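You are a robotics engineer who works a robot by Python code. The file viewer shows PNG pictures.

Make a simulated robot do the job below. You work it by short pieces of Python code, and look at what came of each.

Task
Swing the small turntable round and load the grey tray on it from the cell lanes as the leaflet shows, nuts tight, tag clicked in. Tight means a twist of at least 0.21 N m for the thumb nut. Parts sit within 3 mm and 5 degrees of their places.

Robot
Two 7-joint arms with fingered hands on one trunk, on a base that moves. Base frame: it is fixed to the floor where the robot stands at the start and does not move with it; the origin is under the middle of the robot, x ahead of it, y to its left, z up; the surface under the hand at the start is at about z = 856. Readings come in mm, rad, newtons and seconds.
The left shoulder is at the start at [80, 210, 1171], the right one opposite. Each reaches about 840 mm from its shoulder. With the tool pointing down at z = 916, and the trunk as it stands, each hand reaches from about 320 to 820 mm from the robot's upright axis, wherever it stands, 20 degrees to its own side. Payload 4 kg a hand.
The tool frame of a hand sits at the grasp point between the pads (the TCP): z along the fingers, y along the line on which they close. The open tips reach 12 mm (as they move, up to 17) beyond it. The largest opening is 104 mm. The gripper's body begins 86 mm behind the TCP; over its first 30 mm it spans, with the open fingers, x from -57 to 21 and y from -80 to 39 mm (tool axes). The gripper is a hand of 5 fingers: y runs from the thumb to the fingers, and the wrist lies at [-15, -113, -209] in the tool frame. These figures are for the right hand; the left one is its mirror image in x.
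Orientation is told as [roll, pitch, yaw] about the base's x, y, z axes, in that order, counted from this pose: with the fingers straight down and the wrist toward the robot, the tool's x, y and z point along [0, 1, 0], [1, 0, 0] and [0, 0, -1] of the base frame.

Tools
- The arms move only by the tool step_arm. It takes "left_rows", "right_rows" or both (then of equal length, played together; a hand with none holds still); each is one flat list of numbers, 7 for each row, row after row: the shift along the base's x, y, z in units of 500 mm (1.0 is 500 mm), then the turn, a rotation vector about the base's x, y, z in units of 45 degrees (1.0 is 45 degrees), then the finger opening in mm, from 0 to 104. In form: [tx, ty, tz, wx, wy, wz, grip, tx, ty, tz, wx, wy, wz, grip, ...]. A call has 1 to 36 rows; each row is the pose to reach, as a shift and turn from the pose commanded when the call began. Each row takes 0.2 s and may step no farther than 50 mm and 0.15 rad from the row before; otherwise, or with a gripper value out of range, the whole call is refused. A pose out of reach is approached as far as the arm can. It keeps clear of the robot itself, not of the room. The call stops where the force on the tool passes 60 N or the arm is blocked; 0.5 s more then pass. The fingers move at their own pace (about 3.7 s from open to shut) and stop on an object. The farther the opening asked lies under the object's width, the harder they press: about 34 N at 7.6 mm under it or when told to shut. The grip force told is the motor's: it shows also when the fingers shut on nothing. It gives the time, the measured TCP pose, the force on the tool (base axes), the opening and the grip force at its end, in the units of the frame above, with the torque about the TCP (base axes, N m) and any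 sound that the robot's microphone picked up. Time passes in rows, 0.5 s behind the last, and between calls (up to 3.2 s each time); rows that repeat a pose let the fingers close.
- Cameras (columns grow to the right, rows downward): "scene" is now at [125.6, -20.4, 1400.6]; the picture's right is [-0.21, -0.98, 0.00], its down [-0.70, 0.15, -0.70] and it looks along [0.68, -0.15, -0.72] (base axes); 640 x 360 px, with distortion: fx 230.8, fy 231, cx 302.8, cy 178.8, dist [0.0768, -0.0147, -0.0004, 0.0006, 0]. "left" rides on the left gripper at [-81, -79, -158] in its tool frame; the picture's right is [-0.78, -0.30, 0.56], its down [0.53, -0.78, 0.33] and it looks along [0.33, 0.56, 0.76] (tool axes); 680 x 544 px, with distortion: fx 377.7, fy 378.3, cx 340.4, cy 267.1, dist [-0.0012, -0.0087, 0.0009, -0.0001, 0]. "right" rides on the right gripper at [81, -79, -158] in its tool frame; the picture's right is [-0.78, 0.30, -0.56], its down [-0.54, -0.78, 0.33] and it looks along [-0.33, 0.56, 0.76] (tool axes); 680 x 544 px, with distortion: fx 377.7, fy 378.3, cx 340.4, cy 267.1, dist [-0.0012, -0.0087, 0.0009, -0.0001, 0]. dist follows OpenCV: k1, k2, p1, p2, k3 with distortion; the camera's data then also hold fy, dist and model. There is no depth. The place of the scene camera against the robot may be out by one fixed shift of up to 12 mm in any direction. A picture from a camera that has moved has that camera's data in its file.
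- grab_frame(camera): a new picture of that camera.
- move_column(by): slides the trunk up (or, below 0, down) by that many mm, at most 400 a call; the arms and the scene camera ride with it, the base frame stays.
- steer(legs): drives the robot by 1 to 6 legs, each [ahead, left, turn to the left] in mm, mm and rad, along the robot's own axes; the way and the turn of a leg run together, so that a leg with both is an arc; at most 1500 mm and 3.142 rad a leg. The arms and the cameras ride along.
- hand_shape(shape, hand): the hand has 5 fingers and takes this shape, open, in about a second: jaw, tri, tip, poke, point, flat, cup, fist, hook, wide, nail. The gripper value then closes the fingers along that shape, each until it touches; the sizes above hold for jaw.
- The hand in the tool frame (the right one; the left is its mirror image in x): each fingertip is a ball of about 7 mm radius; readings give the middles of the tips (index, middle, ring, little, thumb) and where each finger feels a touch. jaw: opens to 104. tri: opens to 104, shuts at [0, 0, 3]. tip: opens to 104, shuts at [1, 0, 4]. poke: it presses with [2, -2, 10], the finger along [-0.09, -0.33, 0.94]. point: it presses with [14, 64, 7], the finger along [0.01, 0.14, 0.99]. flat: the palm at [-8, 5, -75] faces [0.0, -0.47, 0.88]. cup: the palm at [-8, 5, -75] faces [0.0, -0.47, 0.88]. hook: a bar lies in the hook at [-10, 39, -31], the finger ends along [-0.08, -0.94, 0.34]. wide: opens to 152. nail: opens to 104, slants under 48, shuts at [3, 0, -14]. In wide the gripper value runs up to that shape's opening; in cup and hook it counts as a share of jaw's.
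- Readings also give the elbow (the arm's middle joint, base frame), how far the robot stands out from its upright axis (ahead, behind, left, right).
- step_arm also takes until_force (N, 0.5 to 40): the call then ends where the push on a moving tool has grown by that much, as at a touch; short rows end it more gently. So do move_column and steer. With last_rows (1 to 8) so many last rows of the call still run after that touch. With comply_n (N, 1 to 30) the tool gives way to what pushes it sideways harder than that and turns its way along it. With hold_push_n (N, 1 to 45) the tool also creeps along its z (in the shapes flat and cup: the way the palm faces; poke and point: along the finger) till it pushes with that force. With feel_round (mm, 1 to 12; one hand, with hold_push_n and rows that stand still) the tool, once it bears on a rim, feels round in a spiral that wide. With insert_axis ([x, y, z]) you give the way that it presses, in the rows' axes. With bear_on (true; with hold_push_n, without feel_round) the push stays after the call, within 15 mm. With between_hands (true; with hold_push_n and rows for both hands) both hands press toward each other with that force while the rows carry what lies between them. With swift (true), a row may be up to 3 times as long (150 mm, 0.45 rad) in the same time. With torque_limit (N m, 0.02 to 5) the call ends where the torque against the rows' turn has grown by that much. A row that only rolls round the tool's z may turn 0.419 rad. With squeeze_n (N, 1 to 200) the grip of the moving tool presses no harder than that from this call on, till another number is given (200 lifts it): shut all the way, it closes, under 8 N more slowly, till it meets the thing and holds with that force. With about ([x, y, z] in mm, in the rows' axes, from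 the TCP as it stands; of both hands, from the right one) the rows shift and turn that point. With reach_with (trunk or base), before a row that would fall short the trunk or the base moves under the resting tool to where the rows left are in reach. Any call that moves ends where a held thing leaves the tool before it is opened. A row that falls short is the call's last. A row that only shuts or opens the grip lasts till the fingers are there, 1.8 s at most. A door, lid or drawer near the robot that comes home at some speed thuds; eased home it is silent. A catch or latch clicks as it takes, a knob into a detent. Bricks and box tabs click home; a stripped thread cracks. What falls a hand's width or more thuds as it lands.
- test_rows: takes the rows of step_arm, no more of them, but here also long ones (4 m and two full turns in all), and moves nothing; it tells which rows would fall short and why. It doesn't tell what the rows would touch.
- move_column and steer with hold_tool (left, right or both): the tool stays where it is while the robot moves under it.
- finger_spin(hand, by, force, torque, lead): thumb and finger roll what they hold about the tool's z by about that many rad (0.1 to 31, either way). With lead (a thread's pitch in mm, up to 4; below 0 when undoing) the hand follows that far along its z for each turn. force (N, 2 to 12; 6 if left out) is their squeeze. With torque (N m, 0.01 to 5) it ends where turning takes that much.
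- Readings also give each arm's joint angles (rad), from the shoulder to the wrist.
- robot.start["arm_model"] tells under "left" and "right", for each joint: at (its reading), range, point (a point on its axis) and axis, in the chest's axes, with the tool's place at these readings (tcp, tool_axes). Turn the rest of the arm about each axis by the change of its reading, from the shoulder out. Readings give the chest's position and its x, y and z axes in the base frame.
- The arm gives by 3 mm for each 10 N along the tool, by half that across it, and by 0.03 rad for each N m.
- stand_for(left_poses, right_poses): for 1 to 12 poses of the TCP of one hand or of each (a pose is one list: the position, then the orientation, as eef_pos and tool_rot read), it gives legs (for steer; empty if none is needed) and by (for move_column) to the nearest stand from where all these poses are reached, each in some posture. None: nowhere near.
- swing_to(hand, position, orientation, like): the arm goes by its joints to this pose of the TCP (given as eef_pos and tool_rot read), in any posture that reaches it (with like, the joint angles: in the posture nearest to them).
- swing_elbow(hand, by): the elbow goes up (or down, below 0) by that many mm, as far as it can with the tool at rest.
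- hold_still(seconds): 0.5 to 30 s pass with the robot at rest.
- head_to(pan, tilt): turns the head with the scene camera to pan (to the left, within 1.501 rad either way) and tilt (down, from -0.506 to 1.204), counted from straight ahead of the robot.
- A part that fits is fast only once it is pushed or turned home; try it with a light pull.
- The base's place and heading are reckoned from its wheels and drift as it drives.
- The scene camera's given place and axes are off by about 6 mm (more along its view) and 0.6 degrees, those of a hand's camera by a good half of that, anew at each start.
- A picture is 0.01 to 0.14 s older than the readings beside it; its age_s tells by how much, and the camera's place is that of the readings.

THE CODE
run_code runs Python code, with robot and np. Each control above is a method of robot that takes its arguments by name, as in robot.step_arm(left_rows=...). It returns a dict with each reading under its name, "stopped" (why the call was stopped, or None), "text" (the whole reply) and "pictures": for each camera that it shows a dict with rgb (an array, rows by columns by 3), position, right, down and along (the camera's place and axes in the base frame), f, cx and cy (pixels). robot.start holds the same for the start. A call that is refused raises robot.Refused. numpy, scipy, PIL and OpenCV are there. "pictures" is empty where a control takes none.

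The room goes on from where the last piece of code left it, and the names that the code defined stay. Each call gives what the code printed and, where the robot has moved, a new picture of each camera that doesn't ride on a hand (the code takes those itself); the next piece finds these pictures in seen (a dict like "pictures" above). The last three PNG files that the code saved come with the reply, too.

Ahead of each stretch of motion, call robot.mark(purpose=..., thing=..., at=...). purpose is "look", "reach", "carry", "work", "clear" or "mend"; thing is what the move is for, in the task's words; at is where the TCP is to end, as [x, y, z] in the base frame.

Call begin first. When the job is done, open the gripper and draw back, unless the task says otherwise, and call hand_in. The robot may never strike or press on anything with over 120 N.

Request:
begin()

```text
The code runs in /workdir/runs/start0.
t: 0.0
left_eef_pos: [584.1, 190.1, 1129.5]
left_tool_rot: [0.001, 0.0, -0.001]
left_wrist_force: [0.3, 0.4, -0.1]
left_ft_torque: [-0.03, 0.02, -0.01]
left_width: 103.4
left_grip_force: 0.0
left_shape: jaw
left_fingertips: [[-5.7, 58.2, 3.3], [11.3, 59.9, 4.7], [28.2, 60.4, -0.1], [42.8, 57.1, -19.4], [0.1, -59.2, 1.8]]
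left_joint angles: [0.237, 1.302, -0.351, 1.454, 0.391, -2.018, 0.278]
left_elbow: [355.2, 283.1, 1074.1]
right_eef_pos: [540.6, -241.4, 1152.9]
right_tool_rot: [0.003, 0.001, 0.0]
right_wrist_force: [-0.1, -0.3, -0.4]
right_ft_torque: [0.02, -0.01, -0.02]
right_width: 103.8
right_grip_force: 0.1
right_shape: jaw
right_fingertips: [[6.4, 57.6, 3.5], [-11.0, 58.6, 4.5], [-28.3, 58.8, 0.0], [-43.4, 57.1, -18.2], [0.1, -58.5, 1.5]]
right_joint angles: [0.574, 1.415, -0.553, 1.571, 0.808, -2.016, 0.424]
right_elbow: [322.4, -381.1, 1106.6]
trunk travel left (down, up): [-546.0, 294.0]
robot x, y, heading: [-1.8, 3.6, 0.001]
stands out: [660.0, 270.0, 346.0, 452.0]
chest position: [3.4, -1.2, 1169.8]
chest axes: [[1.0, 0.0, -0.0032], [0.0, 1.0, 0.0003], [0.0032, -0.0003, 1.0]]
head pan, tilt: [-0.216, 0.798]
at 0 s; pictures: scene
```

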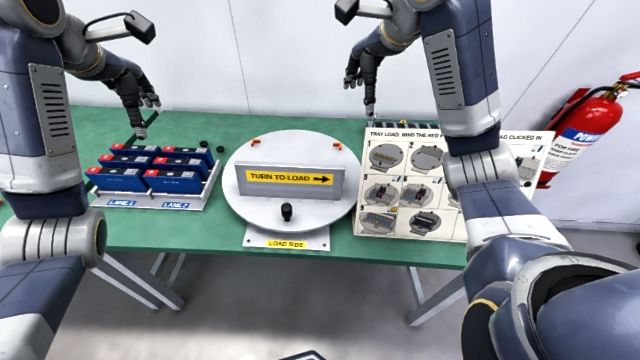

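```python
from PIL import Image
import cv2
print(robot.start.keys())
def save(p,name,scale=1,crop=None):
    im=Image.fromarray(p['rgb'])
    if crop: im=im.crop(crop)
    if scale!=1: im=im.resize((int(im.width*scale),int(im.height*scale)),Image.LANCZOS)
    im.save(name)
P={}
for c in ['scene','left','right']:
    r=robot.grab_frame(camera=c)
    P[c]=r['pictures'][c]
    print(c,{k:v for k,v in P[c].items() if k!='rgb'})
save(P['scene'],'s.png',3)
save(P['left'],'l.png',2)
save(P['right'],'r.png',2)
print(robot.start['arm_model'])
```

```text
dict_keys(['stopped', 'text', 't', 'left_eef_pos', 'left_tool_rot', 'left_wrist_force', 'left_ft_torque', 'left_width', 'left_grip_force', 'left_shape', 'left_fingertips', 'left_joint angles', 'left_elbow', 'right_eef_pos', 'right_tool_rot', 'right_wrist_force', 'right_ft_torque', 'right_width', 'right_grip_force', 'right_shape', 'right_fingertips', 'right_joint angles', 'right_elbow', 'trunk travel left (down, up)', 'robot x, y, heading', 'stands out', 'chest position', 'chest axes', 'head pan, tilt', 'pictures', 'arm_model'])
scene {'position': array([ 125.6,  -20.4, 1400.6]), 'right': array([-2.139e-01, -9.768e-01,  4.000e-04]), 'down': array([-0.7017,  0.1534, -0.6958]), 'along': array([ 0.6796, -0.1491, -0.7182]), 'f': 230.8, 'cx': 302.8, 'cy': 178.8, 'fy': 231.0, 'dist': array([ 0.0768, -0.0147, -0.0004,  0.0006,  0.    ]), 'model': 'radial', 'age_s': 0.109}
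left {'position': array([ 505. ,  108.4, 1287.8]), 'right': array([-0.2972, -0.7763, -0.5558]), 'down': array([-0.7774,  0.5347, -0.3312]), 'along': array([ 0.5544,  0.3336, -0.7625]), 'f': 377.7, 'cx': 340.4, 'cy': 267.1, 'fy': 378.3, 'dist': array([-0.0012, -0.0087,  0.0009, -0.0001,  0.    ]), 'model': 'radial', 'age_s': 0.13}
right {'position': array([ 461.8, -161.1, 1312.1]), 'right': array([ 0.2975, -0.7759,  0.5563]), 'down': array([-0.7771, -0.5354, -0.3311]), 'along': array([ 0.5546, -0.3338, -0.7622]), 'f': 377.7, 'cx': 340.4, 'cy': 267.1, 'fy': 378.3, 'dist': array([-0.0012, -0.0087,  0.0009, -0.0001,  0.    ]), 'model': 'radial', 'age_s': 0.137}
{'left': {'at': [0.23806, 1.30149, -0.35099, 1.45351, 0.39165, -2.01725, 0.27698], 'range': [[-1.8675, 1.8675], [-1.15192, 2.16421], [-2.56563, 2.56563], [0.03491, 2.56563], [-2.86234, 2.86234], [-2.00713, 2.00713], [-3.00197, 3.00197]], 'point': [[76.0, 210.4, 70.3], [76.2, 210.4, 0.3], [160.6, 230.8, -23.4], [351.1, 284.0, -96.8], [374.3, 255.2, -6.0], [461.7, 205.0, 171.4], [504.2, 205.0, 115.7]], 'axis': [[-0.0032, 0.0003, 1.0], [0.2358, -0.9718, 0.0011], [-0.9376, -0.2273, 0.2631], [0.1337, -0.9342, -0.3306], [-0.4285, 0.2464, -0.8693], [-0.2175, -0.9619, -0.1654], [-0.606, 0.0002, 0.7954]], 'slides': [False, False, False, False, False, False, False], 'tcp': [576.3, 189.9, -37.2], 'tool_axes': [[0.0, 1.0, -0.0003], [1.0, 0.0, 0.0053], [0.0053, -0.0003, -1.0]]}, 'right': {'at': [0.57369, 1.41564, -0.55397, 1.57149, 0.80809, -2.01655, 0.42412], 'range': [[-1.8675, 1.8675], [-1.15192, 2.16421], [-2.56563, 2.56563], [0.03491, 2.56563], [-2.86234, 2.86234], [-2.00713, 2.00713], [-3.00197, 3.00197]], 'point': [[76.0, -209.6, 70.4], [76.2, -209.6, 0.4], [150.9, -257.9, -13.2], [317.4, -378.0, -61.9], [338.5, -331.6, 21.9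], [418.6, -255.9, 193.6], [461.0, -255.9, 137.9]], 'axis': [[0.0032, -0.0003, -1.0], [-0.5428, -0.8399, -0.0015], [0.8303, -0.5363, -0.1517], [-0.395, -0.7582, 0.5187], [0.3927, 0.3711, 0.8415], [0.3276, -0.9114, 0.2491], [0.6061, 0.0005, -0.7954]], 'slides': [False, False, False, False, False, False, False], 'tcp': [533.2, -240.8, -15.0], 'tool_axes': [[-0.0002, 1.0, 0.0004], [1.0, 0.0002, 0.0054], [0.0054, 0.0004, -1.0]]}}
at 0 s; pictures: s.png, l.png, r.png
```

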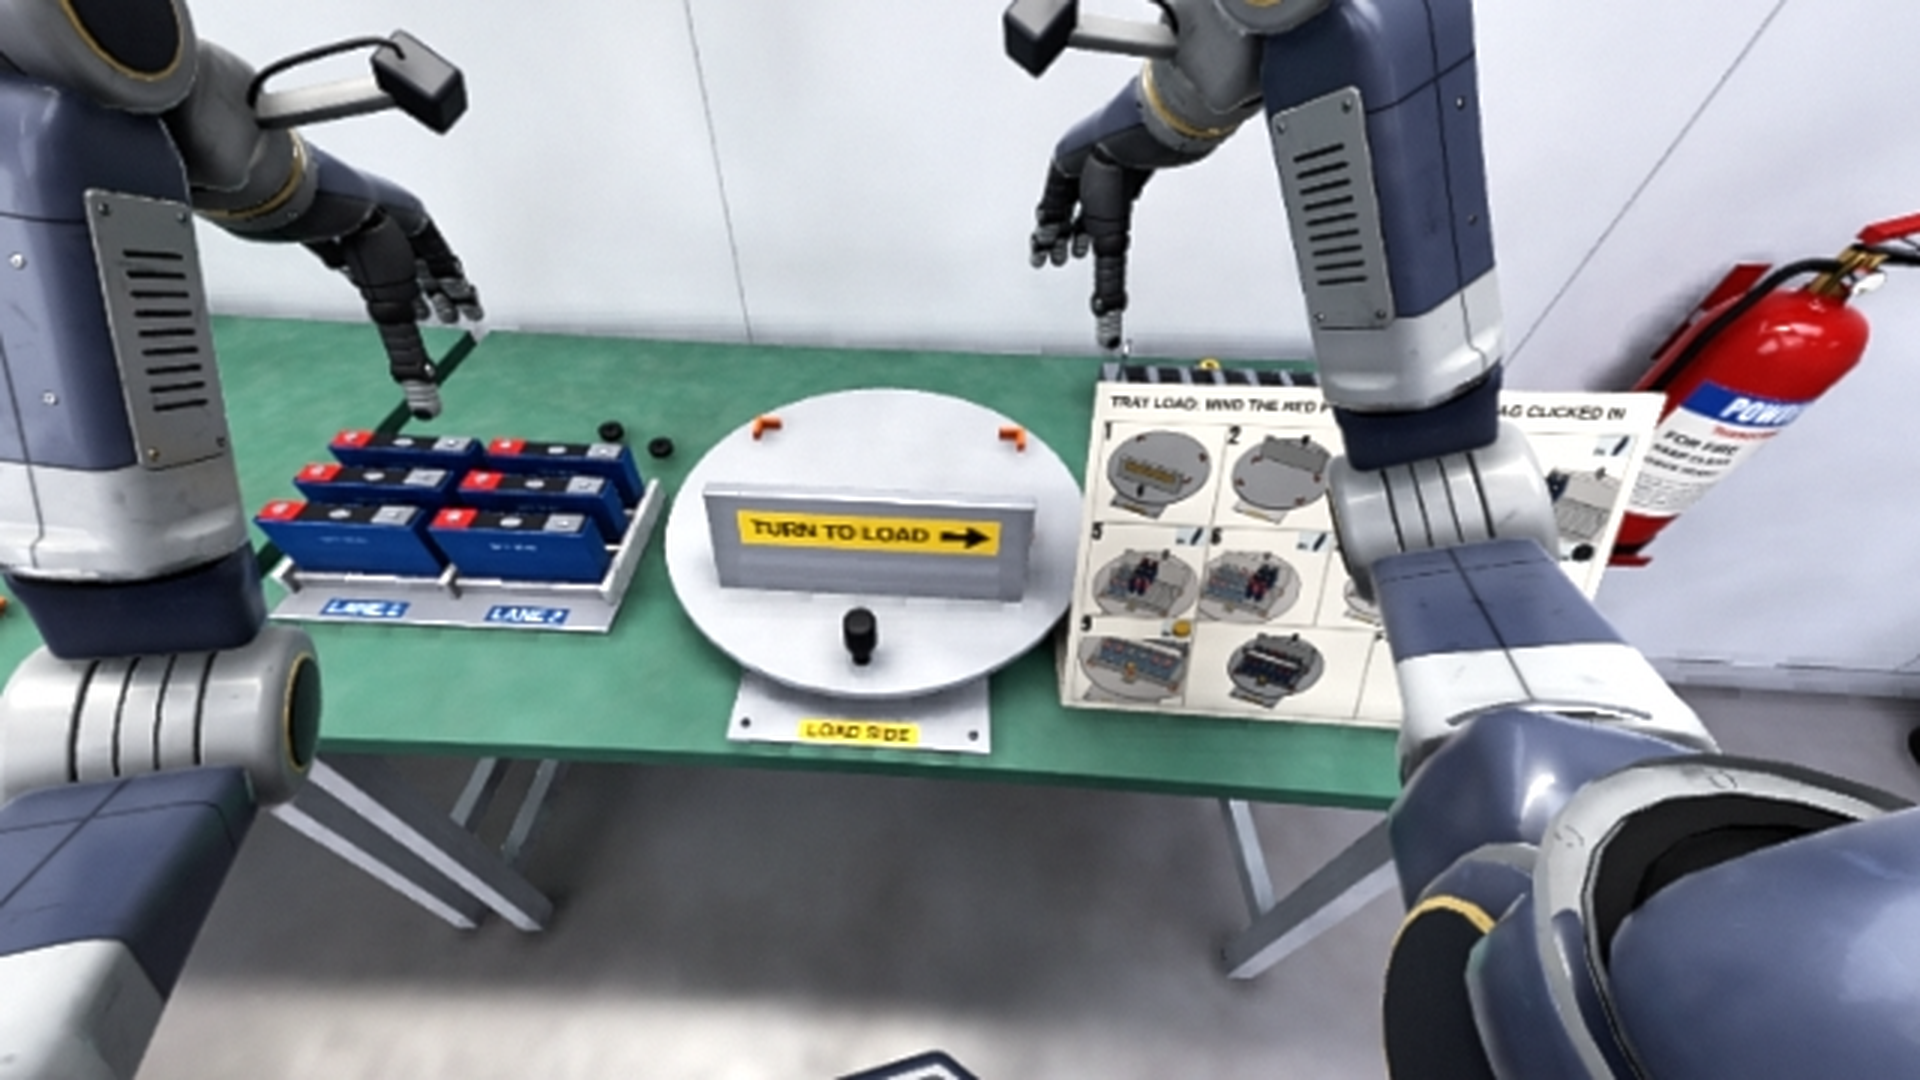

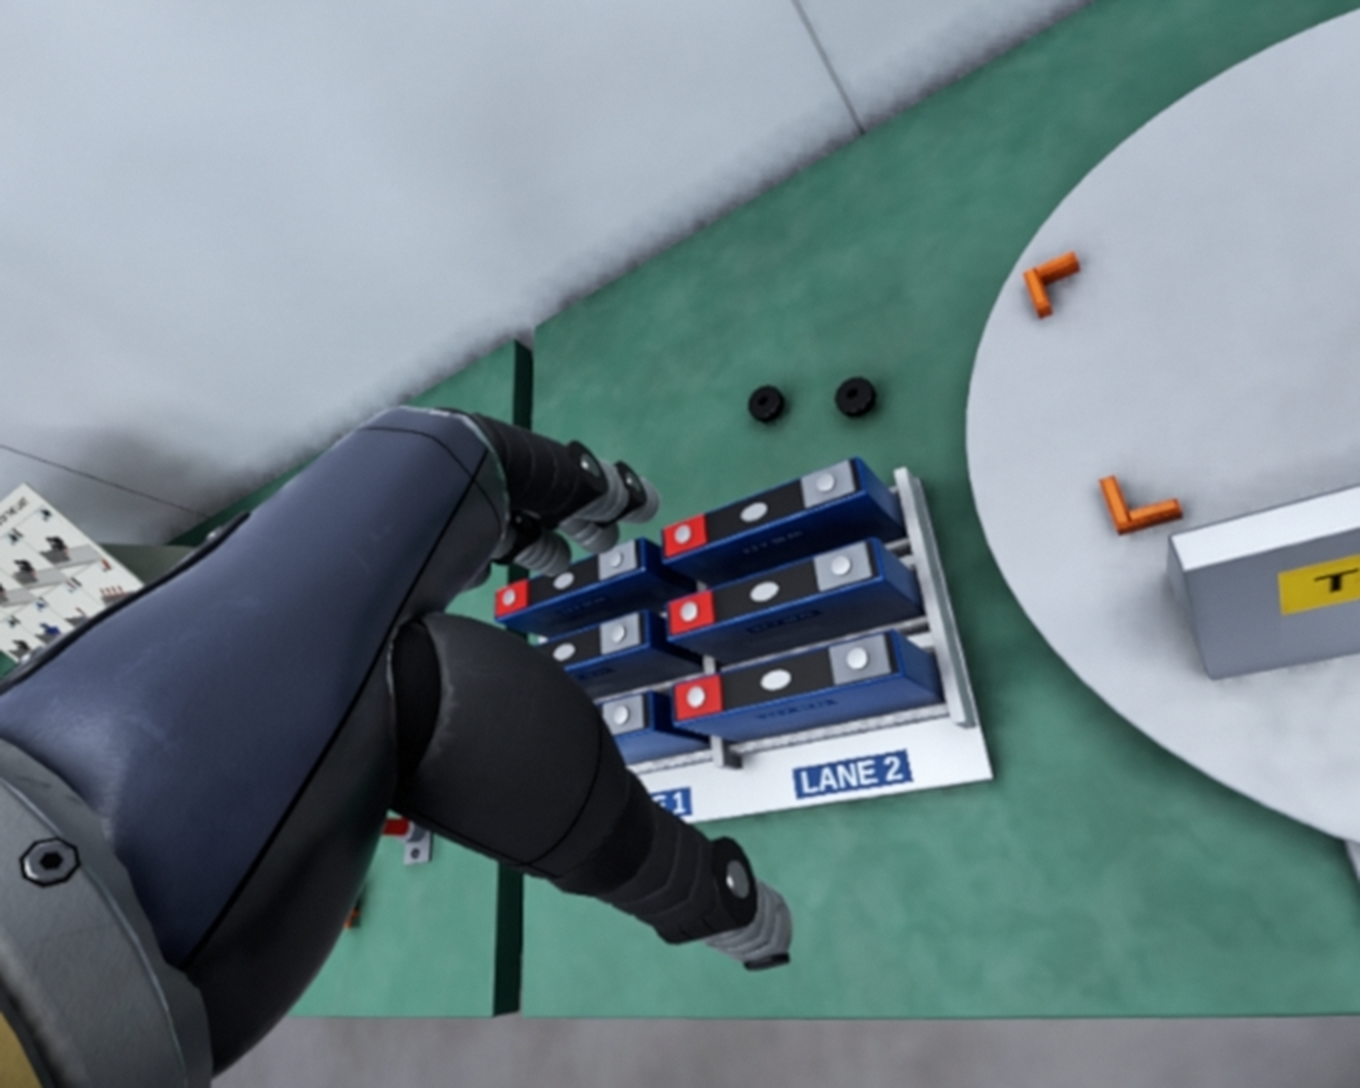

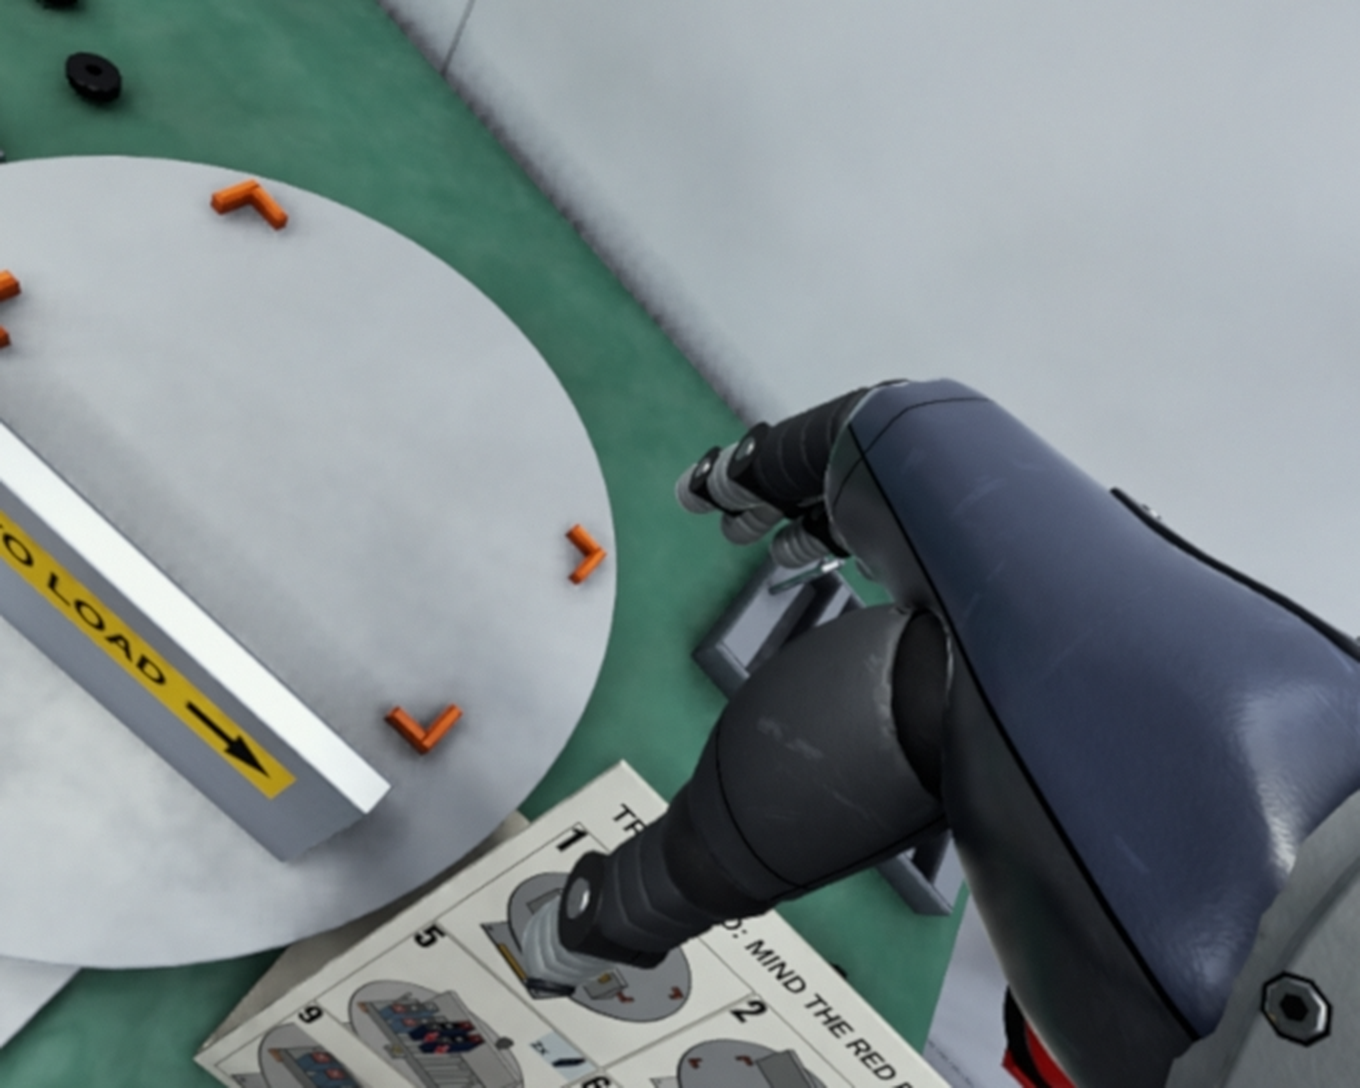

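```python
from scipy.spatial.transform import Rotation as Rot
np.set_printoptions(precision=3,suppress=True,linewidth=160)
def Kof(p): return np.array([[p['f'],0,p['cx']],[0,p['fy'],p['cy']],[0,0,1.]])
def Rof(p): return np.stack([p['right'],p['down'],p['along']],1)
def ray(p,u,v):
    n=cv2.undistortPoints(np.array([[[u,v]]],float),Kof(p),np.array(p['dist'],float)).ravel()
    d=Rof(p)@np.array([n[0],n[1],1]); return d/np.linalg.norm(d)
def hit(p,u,v,z):
    d=ray(p,u,v); o=np.array(p['position']); return o+d*(z-o[2])/d[2]
def proj(p,X):
    X=np.atleast_2d(np.array(X,float)); c=(X-p['position'])@Rof(p)
    uv,_=cv2.projectPoints(c,np.zeros(3),np.zeros(3),Kof(p),np.array(p['dist'],float)); return uv.reshape(-1,2)
def tri(*obs):
    A=np.zeros((3,3));b=np.zeros(3)
    for p,u,v in obs:
        d=ray(p,u,v);M=np.eye(3)-np.outer(d,d);A+=M;b+=M@p['position']
    X=np.linalg.solve(A,b)
    res=[np.linalg.norm(np.cross(X-p['position'],ray(p,u,v))) for p,u,v in obs]
    return X,np.array(res)
def px(u,v,s,o=(0,0)): return ((u+.5)/s-.5+o[0],(v+.5)/s-.5+o[1])
S,L,R=P['scene'],P['left'],P['right']; P0=dict(P)
print('leaflet TL',tri((S,*px(1098,381,3)),(R,*px(625,762,2))))
print('leaflet BL',tri((S,*px(1062,705,3)),(R,*px(195,1058,2))))
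print('orange far-left',tri((S,*px(757,420,3)),(R,*px(252,185,2)),(L,*px(1028,272,2))))
print('orange far-right',tri((S,*px(1023,430,3)),(R,*px(603,553,2))))
print('nut2',tri((S,*px(661,445,3)),(R,*px(94,72,2)),(L,*px(855,393,2))))
print('nut1',tri((S,*px(611,429,3)),(L,*px(765,400,2))))
print('wall top right front',tri((S,*px(1034,508,3)),(R,*px(368,812,2))))
print('wall top left front',tri((S,*px(704,494,3)),(L,*px(1184,570,2))))
print('lane corner',tri((S,*px(609,631,3)),(L,*px(992,777,2))))
print('cell L2 front red',tri((S,*px(453,518,3)),(L,*px(696,696,2))))
print('cell L2 front grey',tri((S,*px(563,522,3)),(L,*px(857,658,2))))
print('knob top', [hit(S,*px(860,620,3),z) for z in (900,920,940,960)])
print('table edge',hit(S,*px(400,742,3),856),hit(S,*px(1300,790,3),856))
print('leaflet TR',hit(S,*px(1665,394,3),1000))
print(robot.start['text'])
```

```text
leaflet TL (array([ 529.464, -255.621, 1109.336]), array([3.318, 3.318]))
leaflet BL (array([ 404.783, -222.704,  866.285]), array([5.622, 5.622]))
orange far-left (array([806.58 ,  10.033, 898.939]), array([13.927, 12.872,  8.396]))
orange far-right (array([ 688.265, -274.568,  943.251]), array([5.359, 5.359]))
nut2 (array([838.469, 129.586, 857.886]), array([12.955, 12.172,  8.619]))
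nut1 (array([838.443, 180.783, 903.314]), array([4.489, 4.489]))
wall top right front (array([ 502.793, -212.09 , 1012.345]), array([5.178, 5.178]))
wall top left front (array([ 587.83 ,   62.133, 1000.301]), array([6.728, 6.728]))
lane corner (array([577.655, 176.93 , 858.681]), array([4.042, 4.042]))
cell L2 front red (array([654.957, 278.524, 957.312]), array([0.705, 0.705]))
cell L2 front grey (array([631.572, 190.03 , 955.606]), array([2.753, 2.753]))
knob top [array([507.62 , -58.662, 900.   ]), array([492.358, -57.133, 920.   ]), array([477.095, -55.604, 940.   ]), array([461.833, -54.076, 960.   ])]
table edge [500.925 328.273 856.   ] [ 303.05  -375.866  856.   ]
leaflet TR [ 535.552 -828.906 1000.   ]
t: 0.0
left_eef_pos: [584.1, 190.1, 1129.5]
left_tool_rot: [0.001, 0.0, -0.001]
left_wrist_force: [0.3, 0.4, -0.1]
left_ft_torque: [-0.03, 0.02, -0.01]
left_width: 103.4
left_grip_force: 0.0
left_shape: jaw
left_fingertips: [[-5.7, 58.2, 3.3], [11.3, 59.9, 4.7], [28.2, 60.4, -0.1], [42.8, 57.1, -19.4], [0.1, -59.2, 1.8]]
left_joint angles: [0.237, 1.302, -0.351, 1.454, 0.391, -2.018, 0.278]
left_elbow: [355.2, 283.1, 1074.1]
right_eef_pos: [540.6, -241.4, 1152.9]
right_tool_rot: [0.003, 0.001, 0.0]
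right_wrist_force: [-0.1, -0.3, -0.4]
right_ft_torque: [0.02, -0.01, -0.02]
right_width: 103.8
right_grip_force: 0.1
right_shape: jaw
right_fingertips: [[6.4, 57.6, 3.5], [-11.0, 58.6, 4.5], [-28.3, 58.8, 0.0], [-43.4, 57.1, -18.2], [0.1, -58.5, 1.5]]
right_joint angles: [0.574, 1.415, -0.553, 1.571, 0.808, -2.016, 0.424]
right_elbow: [322.4, -381.1, 1106.6]
trunk travel left (down, up): [-546.0, 294.0]
robot x, y, heading: [-1.8, 3.6, 0.001]
stands out: [660.0, 270.0, 346.0, 452.0]
chest position: [3.4, -1.2, 1169.8]
chest axes: [[1.0, 0.0, -0.0032], [0.0, 1.0, 0.0003], [0.0032, -0.0003, 1.0]]
head pan, tilt: [-0.216, 0.798]
at 0 s; pictures: none, as the robot has not moved
```

```python
AM=robot.start['arm_model']
R0=np.array([[0,1,0],[1,0,0],[0,0,-1.]]).T
def rpy2R(rpy): return Rot.from_euler('xyz',rpy).as_matrix()@R0
def R2rpy(Rm): return Rot.from_matrix(Rm@R0.T).as_euler('xyz')
ST=dict(robot.start)
def chest(st=None):
    st=st or ST
    return np.array(st['chest position'],float),np.array(st['chest axes'],float).T
def rod(a,t):
    K=np.array([[0,-a[2],a[1]],[a[2],0,-a[0]],[-a[1],a[0],0]]);return np.eye(3)+np.sin(t)*K+(1-np.cos(t))*K@K
AMn={h:{k:np.array(v,float) for k,v in AM[h].items()} for h in AM}
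def fk(h,q,ch=None):
    m=AMn[h]; cp,cR=ch or chest()
    Rm=cR.copy(); t=cp.copy(); pts=[];axs=[]
    for i in range(7):
        a=m['axis'][i]/np.linalg.norm(m['axis'][i]); p=m['point'][i]
        pts.append(Rm@p+t); axs.append(Rm@a)
        Q=rod(a,q[i]-m['at'][i]); t=t+Rm@(p-Q@p); Rm=Rm@Q
    return Rm@m['tcp']+t, Rm@m['tool_axes'].T, np.array(pts), np.array(axs)
def ik(h,pos,Rt,q0,ch=None,it=80):
    q=np.array(q0,float); lo,hi=AMn[h]['range'].T
    for k in range(it):
        p,Rm,pts,axs=fk(h,q,ch)
        e=np.r_[(pos-p)/300,Rot.from_matrix(Rt@Rm.T).as_rotvec()]
        if np.linalg.norm(e)<1e-3: break
        J=np.vstack([np.cross(axs,p-pts).T/300,axs.T])
        en=e*min(1,0.3/np.linalg.norm(e))
        free=np.ones(7)
        for _ in range(3):
            Jf=J*free; dq=Jf.T@np.linalg.solve(Jf@Jf.T+1e-3*np.eye(6),en)
            bad=((q<=lo+1e-6)&(dq<0))|((q>=hi-1e-6)&(dq>0))
            if not bad.any(): break
            free[bad]=0
        q=np.clip(q+dq,lo,hi)
    return q,np.linalg.norm(e),pts
for h in ['left','right']:
    p,Rm,pts,_=fk(h,ST[h+'_joint angles']); print(p,R2rpy(Rm),pts[3],pts[5])
print('base front',hit(S,*px(935,1052,3),300))
LF=np.array([[529,-256,1107],[428,-617,1107],[304,-584,860],[405,-223,860.]]) # TL TR BR BL
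print(proj(S,LF)*3)
poly=np.array([(675,490),(740,425),(860,385),(950,378),(1115,490),(1360,640),(1360,1088),(1130,1088),(1010,980),(945,830),(800,895),(660,965),(540,1000),(520,930),(580,855),(680,790),(760,660),(860,605),(770,560),(720,540)])//2
maskR=np.zeros((544,680),np.uint8);cv2.fillPoly(maskR,[poly.astype(np.int32)],1)
CAM={}
for h in ['left','right']:
    Rt=rpy2R(ST[h+'_tool_rot']); CAM[h]=(Rt.T@(P[h]['position']-ST[h+'_eef_pos']),Rt.T@Rof(P[h])); print(CAM[h])
def camat(h,pos,Rt):
    p=dict(P0[h]); p['position']=pos+Rt@CAM[h][0]; M=Rt@CAM[h][1]; p['right'],p['down'],p['along']=M.T; return p
def dleaf(X):
    X=np.atleast_2d(X); a=LF[1]-LF[0]; b=LF[3]-LF[0]
    s=np.clip((X-LF[0])@a/(a@a),0,1); t=np.clip((X-LF[0])@b/(b@b),0,1)
    return np.linalg.norm(X-LF[0]-np.outer(s,a)-np.outer(t,b),axis=1)
def body(h,pos,Rt,pts):
    sg=1 if h=='right' else -1
    B=[(pts[1]+(pts[3]-pts[1])*s,60) for s in np.linspace(0,1,6)]+[(pts[3]+(pts[5]-pts[3])*s,52) for s in np.linspace(0,1,7)]
    for c,r in [((-15,-70,-153),45),((-15,-30,-105),45),((-17,20,-80),42),((-17,50,-45),40),((-15,58,-10),30),((0,-55,-60),22),((0,-58,-25),14),((0,-60,2),9),((81,-79,-158),30)]:
        B.append((pos+Rt@(np.array(c)*[sg,1,1]),r))
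    return np.array([b[0] for b in B]),np.array([b[1] for b in B])
G=np.array([LF[0]+s*(LF[1]-LF[0])+t*(LF[3]-LF[0]) for s in np.linspace(.03,.97,9) for t in np.linspace(.05,.95,7)])
nL=np.cross(LF[3]-LF[0],LF[1]-LF[0]);nL/=np.linalg.norm(nL);print(nL)
def score(pos,Rt,h='right'):
    c=camat(h,pos,Rt); d=G-c['position']
    if ((d@c['along'])<30).any(): return 0,0
    uv=proj(c,G); ok=(uv[:,0]>0)&(uv[:,0]<679)&(uv[:,1]>0)&(uv[:,1]<543)
    ii=np.clip(uv,0,[679,543]).astype(int); m=maskR if h=='right' else maskR[:,::-1]
    ok&=m[ii[:,1],ii[:,0]]==0
    D=np.linalg.norm(d,axis=1); cs=-(d@nL)/D; ca=(d@c['along'])/D
    ok&=ca>0.6
    res=378/D*np.sqrt(np.clip(cs,0,1)/ca**3)*np.clip(cs,0,1)**.25
    return ok.mean(),(ok*np.minimum(res,1.5)).mean()
rng=np.random.default_rng(0);C=[]
for i in range(40000):
    pos=rng.uniform([200,-650,980],[560,-100,1300]); rpy=rng.uniform([-.9,-1.1,-1.4],[.7,.3,.6]); Rt=rpy2R(rpy)
    v,s=score(pos,Rt)
    if v>.75: C.append((s,v,pos,rpy))
C.sort(key=lambda c:-c[0]);n=0
for s,v,pos,rpy in C[:500]:
    Rt=rpy2R(rpy);q,e,pts=ik('right',pos,Rt,ST['right_joint angles'])
    if e>.01: continue
    b,r=body('right',pos,Rt,pts); cl=(dleaf(b)-r).min()
    if cl<35: continue
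    print(round(s,2),round(v,2),pos.round(),rpy.round(2),round(cl),q.round(2),pts[3].round(),pts[5].round()); n+=1
    if n>20:break
```

```text
[ 579.441  188.28  1131.093] [ 0.    -0.002  0.   ] [ 354.317  282.55  1072.107] [ 465.423  203.281 1340.02 ]
[ 536.699 -242.217 1152.986] [ 0.002 -0.002 -0.   ] [ 320.523 -379.219 1106.573] [ 422.727 -257.612 1361.91 ]
base front [277.962 -86.961 300.   ]
[[1101.673  381.74 ]
 [1666.538  390.529]
 [1538.451  738.62 ]
 [1066.748  707.555]]
(array([ -81.621,  -79.018, -158.382]), array([[-0.777,  0.534,  0.333],
       [-0.296, -0.778,  0.554],
       [ 0.555,  0.332,  0.763]]))
(array([  80.777,  -78.959, -158.88 ]), array([[-0.774, -0.536, -0.336],
       [ 0.297, -0.777,  0.555],
       [-0.559,  0.33 ,  0.761]]))
[-0.855  0.239  0.461]
1.1 0.86 [ 264. -412.  981.] [ 0.63 -0.38 -0.72] 74 [ 1.76  0.03 -0.05  2.29  1.25 -1.8  -0.22] [  80. -201.  869.] [  51. -405. 1088.]
1.07 0.86 [ 325. -424. 1110.] [-0.89  0.01  0.44] 74 [ 1.68  1.07 -0.62  2.44  1.11 -1.77 -0.59] [  39. -463. 1011.] [ 158. -333. 1255.]
1.07 0.98 [ 287. -404. 1147.] [-0.7  -0.1   0.27] 125 [ 1.67  1.32 -0.37  2.4   1.42 -1.96 -0.17] [  43. -495. 1078.] [ 130. -319. 1306.]
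1.04 0.9 [ 361. -525. 1129.] [-0.2  -0.3   0.49] 37 [ 1.36  1.13 -0.13  1.52  1.34 -2.   -0.8 ] [ 133. -468. 1023.] [ 198. -581. 1294.]
1.04 0.87 [ 305. -545. 1066.] [-0.18 -0.63  0.38] 59 [ 1.53  0.77 -0.01  1.58  1.5  -1.9  -0.97] [  87. -406.  941.] [  97. -604. 1168.]
1.03 0.87 [ 353. -478. 1130.] [-0.43 -0.04  0.46] 43 [ 1.44  1.18 -0.38  1.87  1.28 -1.98 -0.63] [ 108. -480. 1039.] [ 212. -465. 1321.]
1.03 0.86 [ 332. -400. 1117.] [-0.62 -0.2   0.21] 77 [ 1.56  1.14 -0.55  2.42  1.11 -1.87 -0.12] [  71. -476. 1029.] [ 166. -324. 1270.]
1.02 0.81 [ 273. -508.  997.] [ 0.6  -0.36 -0.47] 42 [ 1.6   0.51  0.01  1.79  1.29 -1.9  -0.29] [  76. -339.  898.] [  68. -551. 1111.]
1.02 0.89 [ 231. -437. 1029.] [ 0.42 -0.33 -0.54] 114 [ 1.85  0.44 -0.09  2.23  1.37 -2.   -0.07] [  47. -317.  890.] [  36. -434. 1167.]
1.02 0.86 [ 323. -568. 1085.] [-0.17 -0.46  0.42] 39 [ 1.48  0.97 -0.07  1.44  1.39 -1.95 -0.97] [ 100. -447.  984.] [ 137. -628. 1221.]
1.02 0.84 [ 395. -387. 1139.] [-0.48 -0.08  0.34] 38 [ 1.26  1.28 -0.52  2.09  1.13 -1.95 -0.17] [ 157. -482. 1067.] [ 246. -351. 1322.]
1.01 0.78 [ 302. -367. 1001.] [ 0.59 -0.23 -0.79] 58 [ 1.7   0.09 -0.32  2.51  0.96 -1.8   0.19] [  72. -219.  869.] [ 106. -354. 1136.]
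1.01 0.9 [ 266. -427. 1079.] [-0.73 -0.28  0.52] 121 [ 1.84  0.59 -0.22  2.38  1.5  -1.86 -0.96] [  35. -356.  910.] [  68. -392. 1207.]
1.0 0.92 [ 316. -387. 1142.] [-0.62 -0.1   0.26] 101 [ 1.55  1.35 -0.46  2.36  1.34 -1.96 -0.04] [  78. -500. 1087.] [ 161. -314. 1308.]
1.0 0.83 [ 354. -382. 1107.] [-0.51 -0.2   0.28] 57 [ 1.43  1.07 -0.52  2.35  1.11 -1.89 -0.16] [ 105. -465. 1011.] [ 187. -338. 1271.]
1.0 0.84 [ 293. -381. 1101.] [-0.77 -0.38  0.5 ] 124 [ 1.77  0.6  -0.23  2.55  1.46 -1.76 -0.74] [  46. -359.  911.] [  84. -342. 1209.]
1.0 0.92 [ 223. -449. 1055.] [-0.79 -0.75  0.5 ] 164 [ 1.84  0.15  0.15  2.19  1.77 -1.8  -1.32] [  76. -236.  870.] [ -10. -418. 1093.]
1.0 0.79 [ 290. -462. 1067.] [-0.52 -0.63  0.43] 99 [ 1.7   0.44 -0.1   2.14  1.53 -1.74 -1.  ] [  63. -318.  889.] [  67. -463. 1153.]
1.0 0.94 [ 367. -352. 1145.] [-0.75  0.16  0.24] 59 [ 1.26  1.71 -0.83  2.21  1.25 -2.    0.17] [ 155. -500. 1198.] [ 251. -244. 1323.]
0.99 0.86 [ 267. -447. 1069.] [ 0.24 -0.13 -0.44] 90 [ 1.79  0.88 -0.39  2.14  1.33 -2.01  0.23] [  24. -424.  966.] [ 114. -446. 1252.]
0.99 0.95 [ 304. -338. 1176.] [-0.88 -0.07  0.43] 145 [ 1.46  1.6  -0.31  2.48  1.51 -2.01  0.06] [ 106. -510. 1160.] [ 129. -252. 1313.]
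at 0 s; pictures: none, as the robot has not moved
```

```python
from scipy.optimize import minimize
C=[]
for i in range(30000):
    pos=rng.uniform([250,-560,1040],[420,-300,1220]); rpy=rng.uniform([-.6,-.6,-.4],[.3,.1,.4]); Rt=rpy2R(rpy)
    v,s=score(pos,Rt)
    if v>.9: C.append((s-.15*np.linalg.norm(rpy),s,v,pos,rpy))
C.sort(key=lambda c:-c[0]);n=0
for _,s,v,pos,rpy in C[:400]:
    Rt=rpy2R(rpy);q,e,pts=ik('right',pos,Rt,ST['right_joint angles'])
    if e>.01: continue
    b,r=body('right',pos,Rt,pts); cl=(dleaf(b)-r).min()
    if cl<45: continue
    print(round(s,2),round(v,2),pos.round(),rpy.round(2),round(cl),q.round(2),pts[3].round(),pts[5].round()); n+=1
    if n>12:break
CMD={h:[np.array(ST[h+'_eef_pos'],float),rpy2R(ST[h+'_tool_rot']),104.] for h in ['left','right']}
from scipy.interpolate import CubicSpline, PchipInterpolator
from scipy.spatial.transform import RotationSpline, Slerp
def path(h,wps,step=35,astep=0.11,blend=30,start=None,ease=True):
    """wps: list of (pos,R or None,grip or None). polyline with rounded corners -> list of poses"""
    p,Rm,g=start or CMD[h]; Ps=[np.array(p,float)];Rs=[Rm];Gs=[g]
    for w in wps:
        Ps.append(np.array(w[0],float));Rs.append(Rs[-1] if len(w)<2 or w[1] is None else w[1]);Gs.append(Gs[-1] if len(w)<3 or w[2] is None else w[2])
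    Ps=np.array(Ps);T=[0]
    for i in range(1,len(Ps)):
        st=wps[i-1][3] if len(wps[i-1])>3 else step
        T.append(T[-1]+max(np.linalg.norm(Ps[i]-Ps[i-1])/st,Rot.from_matrix(Rs[i]@Rs[i-1].T).magnitude()/astep,0.5))
    T=np.array(T);sl=Slerp(T,Rot.from_matrix(Rs))
    def pos(t):
        for i in range(1,len(Ps)-1):
            l0=np.linalg.norm(Ps[i]-Ps[i-1])+1e-9;l1=np.linalg.norm(Ps[i+1]-Ps[i])+1e-9
            f0=min(.5,blend/l0);f1=min(.5,blend/l1);t0=T[i]-f0*(T[i]-T[i-1]);t1=T[i]+f1*(T[i+1]-T[i])
            if blend>0 and t0<t<t1:
                s=.5*(t-t0)/(T[i]-t0) if t<T[i] else .5+.5*(t-T[i])/(t1-T[i])
                a=Ps[i]+f0*(Ps[i-1]-Ps[i]);b=Ps[i]+f1*(Ps[i+1]-Ps[i]);return (1-s)**2*a+2*s*(1-s)*Ps[i]+s*s*b
        return np.array([np.interp(t,T,Ps[:,k]) for k in range(3)])
    if ease and T[-1]>2:
        n=int(np.ceil(T[-1]+1));w=np.ones(n);w[0]=w[-1]=.5
    else:
        n=int(np.ceil(T[-1]-1e-6));w=np.ones(n)
    ts=np.minimum(np.cumsum(w)/w.sum()*T[-1],T[-1])
    return [(pos(t),sl(t).as_matrix(),float(np.interp(t,T,Gs))) for t in ts]
def rows(h,poses):
    p0,Rm0,_=CMD[h];out=[]
    for p,Rm,g in poses: out+=list((p-p0)/500)+list(Rot.from_matrix(Rm@Rm0.T).as_rotvec()/(np.pi/4))+[g]
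    return [float(x) for x in out]
def test(**kw):
    r=robot.test_rows(**{h+'_rows':rows(h,ps) for h,ps in kw.items()});print(r['text']);return r
def clear(h,poses,q=None,ch=None,verbose=False):
    q=ST[h+'_joint angles'] if q is None else q;out=[]
    for p,Rm,g in poses:
        q,e,pts=ik(h,p,Rm,q,ch);b,r=body(h,p,Rm,pts);d=dleaf(b)-r;out.append((round(d.min()),int(d.argmin()),round(e,3)))
    print(out,q.round(2),pts[3].round());return q
```

```text
1.04 0.92 [ 382. -444. 1155.] [-0.33 -0.08  0.39] 48 [ 1.31  1.28 -0.37  1.82  1.27 -2.   -0.4 ] [ 146. -485. 1067.] [ 242. -444. 1349.]
1.06 0.94 [ 281. -445. 1133.] [-0.55 -0.33  0.33] 125 [ 1.68  0.94 -0.17  2.24  1.45 -1.91 -0.53] [  51. -440.  977.] [  91. -409. 1273.]
1.03 0.9 [ 282. -517. 1089.] [-0.07 -0.48  0.15] 85 [ 1.58  0.82 -0.04  1.8   1.42 -1.96 -0.63] [  76. -417.  952.] [  87. -547. 1223.]
1.05 0.94 [ 312. -420. 1155.] [-0.57 -0.16  0.28] 105 [ 1.58  1.25 -0.36  2.25  1.35 -1.95 -0.23] [  71. -490. 1058.] [ 150. -362. 1319.]
1.04 0.9 [ 281. -452. 1121.] [-0.42 -0.42  0.23] 119 [ 1.68  0.84 -0.14  2.22  1.43 -1.89 -0.49] [  54. -420.  956.] [  85. -425. 1255.]
1.01 0.9 [ 314. -513. 1125.] [-0.21 -0.28  0.31] 69 [ 1.51  1.06 -0.17  1.75  1.36 -2.01 -0.61] [  92. -463. 1007.] [ 147. -536. 1294.]
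1.05 0.9 [ 273. -502. 1093.] [-0.43 -0.44  0.4 ] 105 [ 1.67  0.76 -0.08  1.97  1.48 -1.92 -0.87] [  60. -403.  939.] [  72. -506. 1221.]
1.04 0.97 [ 262. -428. 1149.] [-0.57 -0.29  0.24] 149 [ 1.75  1.08 -0.16  2.33  1.51 -1.95 -0.32] [  31. -462. 1012.] [  82. -369. 1293.]
1.04 0.9 [ 279. -526. 1109.] [-0.35 -0.52  0.38] 103 [ 1.6   0.84 -0.02  1.81  1.49 -1.92 -0.86] [  72. -420.  954.] [  73. -546. 1228.]
0.98 0.92 [ 338. -519. 1149.] [-0.11 -0.19  0.23] 57 [ 1.46  1.23 -0.26  1.61  1.34 -2.01 -0.47] [ 105. -486. 1051.] [ 189. -545. 1334.]
1.02 0.9 [ 300. -485. 1129.] [-0.38 -0.22  0.34] 89 [ 1.59  1.06 -0.24  1.96  1.39 -1.98 -0.58] [  70. -463. 1006.] [ 134. -476. 1299.]
1.01 0.92 [ 326. -517. 1150.] [-0.28 -0.22  0.38] 72 [ 1.48  1.18 -0.21  1.68  1.37 -2.01 -0.65] [ 100. -480. 1037.] [ 166. -536. 1325.]
1.02 0.9 [ 312. -429. 1138.] [-0.48 -0.23  0.32] 98 [ 1.56  1.09 -0.28  2.2   1.37 -1.95 -0.36] [  77. -468. 1014.] [ 140. -399. 1300.]
at 0 s; pictures: none, as the robot has not moved
```

```python
LOG=[]
def upd(r):
    for k,v in r.items():
        if k!='pictures': ST[k]=v
    LOG.append({k:v for k,v in r.items() if k!='pictures'})
def brief(r,hs=('left','right')):
    skip=('fingertips','chest axes','stands out','trunk travel','head pan')
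    other=[o for o in ('left','right') if o not in hs]
    print(' | '.join(l for l in r['text'].split('\n') if not any(s in l for s in skip) and not any(l.startswith(o+'_') for o in other)))
def sync(h):
    CMD[h][0]=np.array(ST[h+'_eef_pos'],float);CMD[h][1]=rpy2R(ST[h+'_tool_rot'])
def go(left=None,right=None,quiet=False,**kw):
    d={h:list(ps) for h,ps in (('left',left),('right',right)) if ps is not None}
    n=max(len(v) for v in d.values())
    for h in d: d[h]+= [d[h][-1]]*(n-len(d[h]))
    for i in range(0,n,36):
        r=robot.step_arm(**{h+'_rows':rows(h,d[h][i:i+36]) for h in d},**kw);upd(r)
        for h in d:
            l=d[h][i:i+36][-1];CMD[h]=[l[0].copy(),l[1].copy(),l[2]]
        if r['stopped']:
            for h in d: sync(h)
            print('STOPPED',r['stopped']);break
    if any(k in kw for k in ('hold_push_n','comply_n')):
        for h in d: sync(h)
    if not quiet: brief(r,tuple(d))
    return r
PIC={}
def snap(c,name):
    r=robot.grab_frame(camera=c);p=r['pictures'][c]
    if c!='scene': p['tcp']=np.array(r.get(c+'_eef_pos',ST[c+'_eef_pos']),float);p['Rt']=rpy2R(r.get(c+'_tool_rot',ST[c+'_tool_rot']))
    p['cam']=c;PIC[name]=p;return p
for c,n in (('scene','s0'),('left','l0'),('right','r0')): snap(c,n)
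ps=path('right',[((430,-320,1165),rpy2R((-.18,-.1,.1))),((320,-440,1150),rpy2R((-.42,-.2,.25)),70)])
clear('right',ps);t=test(right=ps)
```

```text
[(51, 17, np.float64(0.0)), (43, 17, np.float64(0.0)), (40, 17, np.float64(0.0)), (44, 17, np.float64(0.0)), (50, 17, np.float64(0.0)), (56, 17, np.float64(0.0)), (64, 17, np.float64(0.0)), (74, 17, np.float64(0.0)), (86, 17, np.float64(0.0)), (92, 17, np.float64(0.0))] [ 1.52  1.18 -0.3   2.12  1.34 -1.98 -0.28] [  87. -481. 1037.]
every row is in reach
right fingertips at the last pose, as now bent (base frame): [[374.0, -421.0, 1156.0], [378.0, -437.0, 1162.0], [379.0, -451.0, 1173.0], [374.0, -458.0, 1195.0], [263.0, -455.0, 1136.0]]
at 0 s; pictures: scene
```

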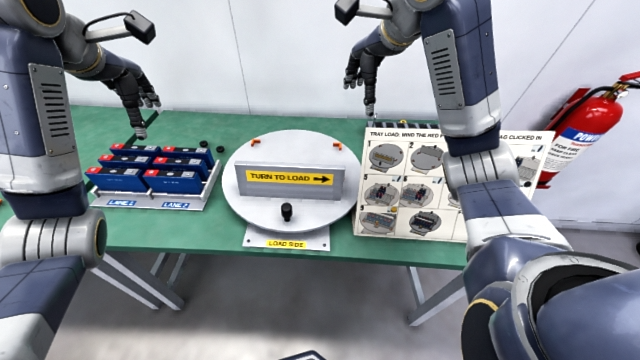

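```python
robot.mark(purpose='look',thing='leaflet',at=[320,-440,1150])
r=go(right=ps)
p=snap('right','r1');save(p,'r.png',2)
s=snap('scene','s1');save(s,'s.png',3)
```

```text
t: 3.1 | right_eef_pos: [318.7, -440.7, 1149.5] | right_tool_rot: [-0.421, -0.202, 0.25] | right_wrist_force: [0.3, -0.1, 0.3] | right_ft_torque: [-0.01, 0.04, 0.02] | right_width: 70.7 | right_grip_force: 0.1 | right_shape: jaw | right_joint angles: [1.745, 1.258, -0.483, 2.122, 1.485, -1.772, -0.248] | right_elbow: [23.1, -483.8, 1062.8] | right joints allow a turn about the tool's z of: [1.396, -1.571] | robot x, y, heading: [-1.8, 3.6, 0.001] | chest position: [2.1, -1.8, 1168.3]
at 3 s; pictures: scene, r.png, s.png
```

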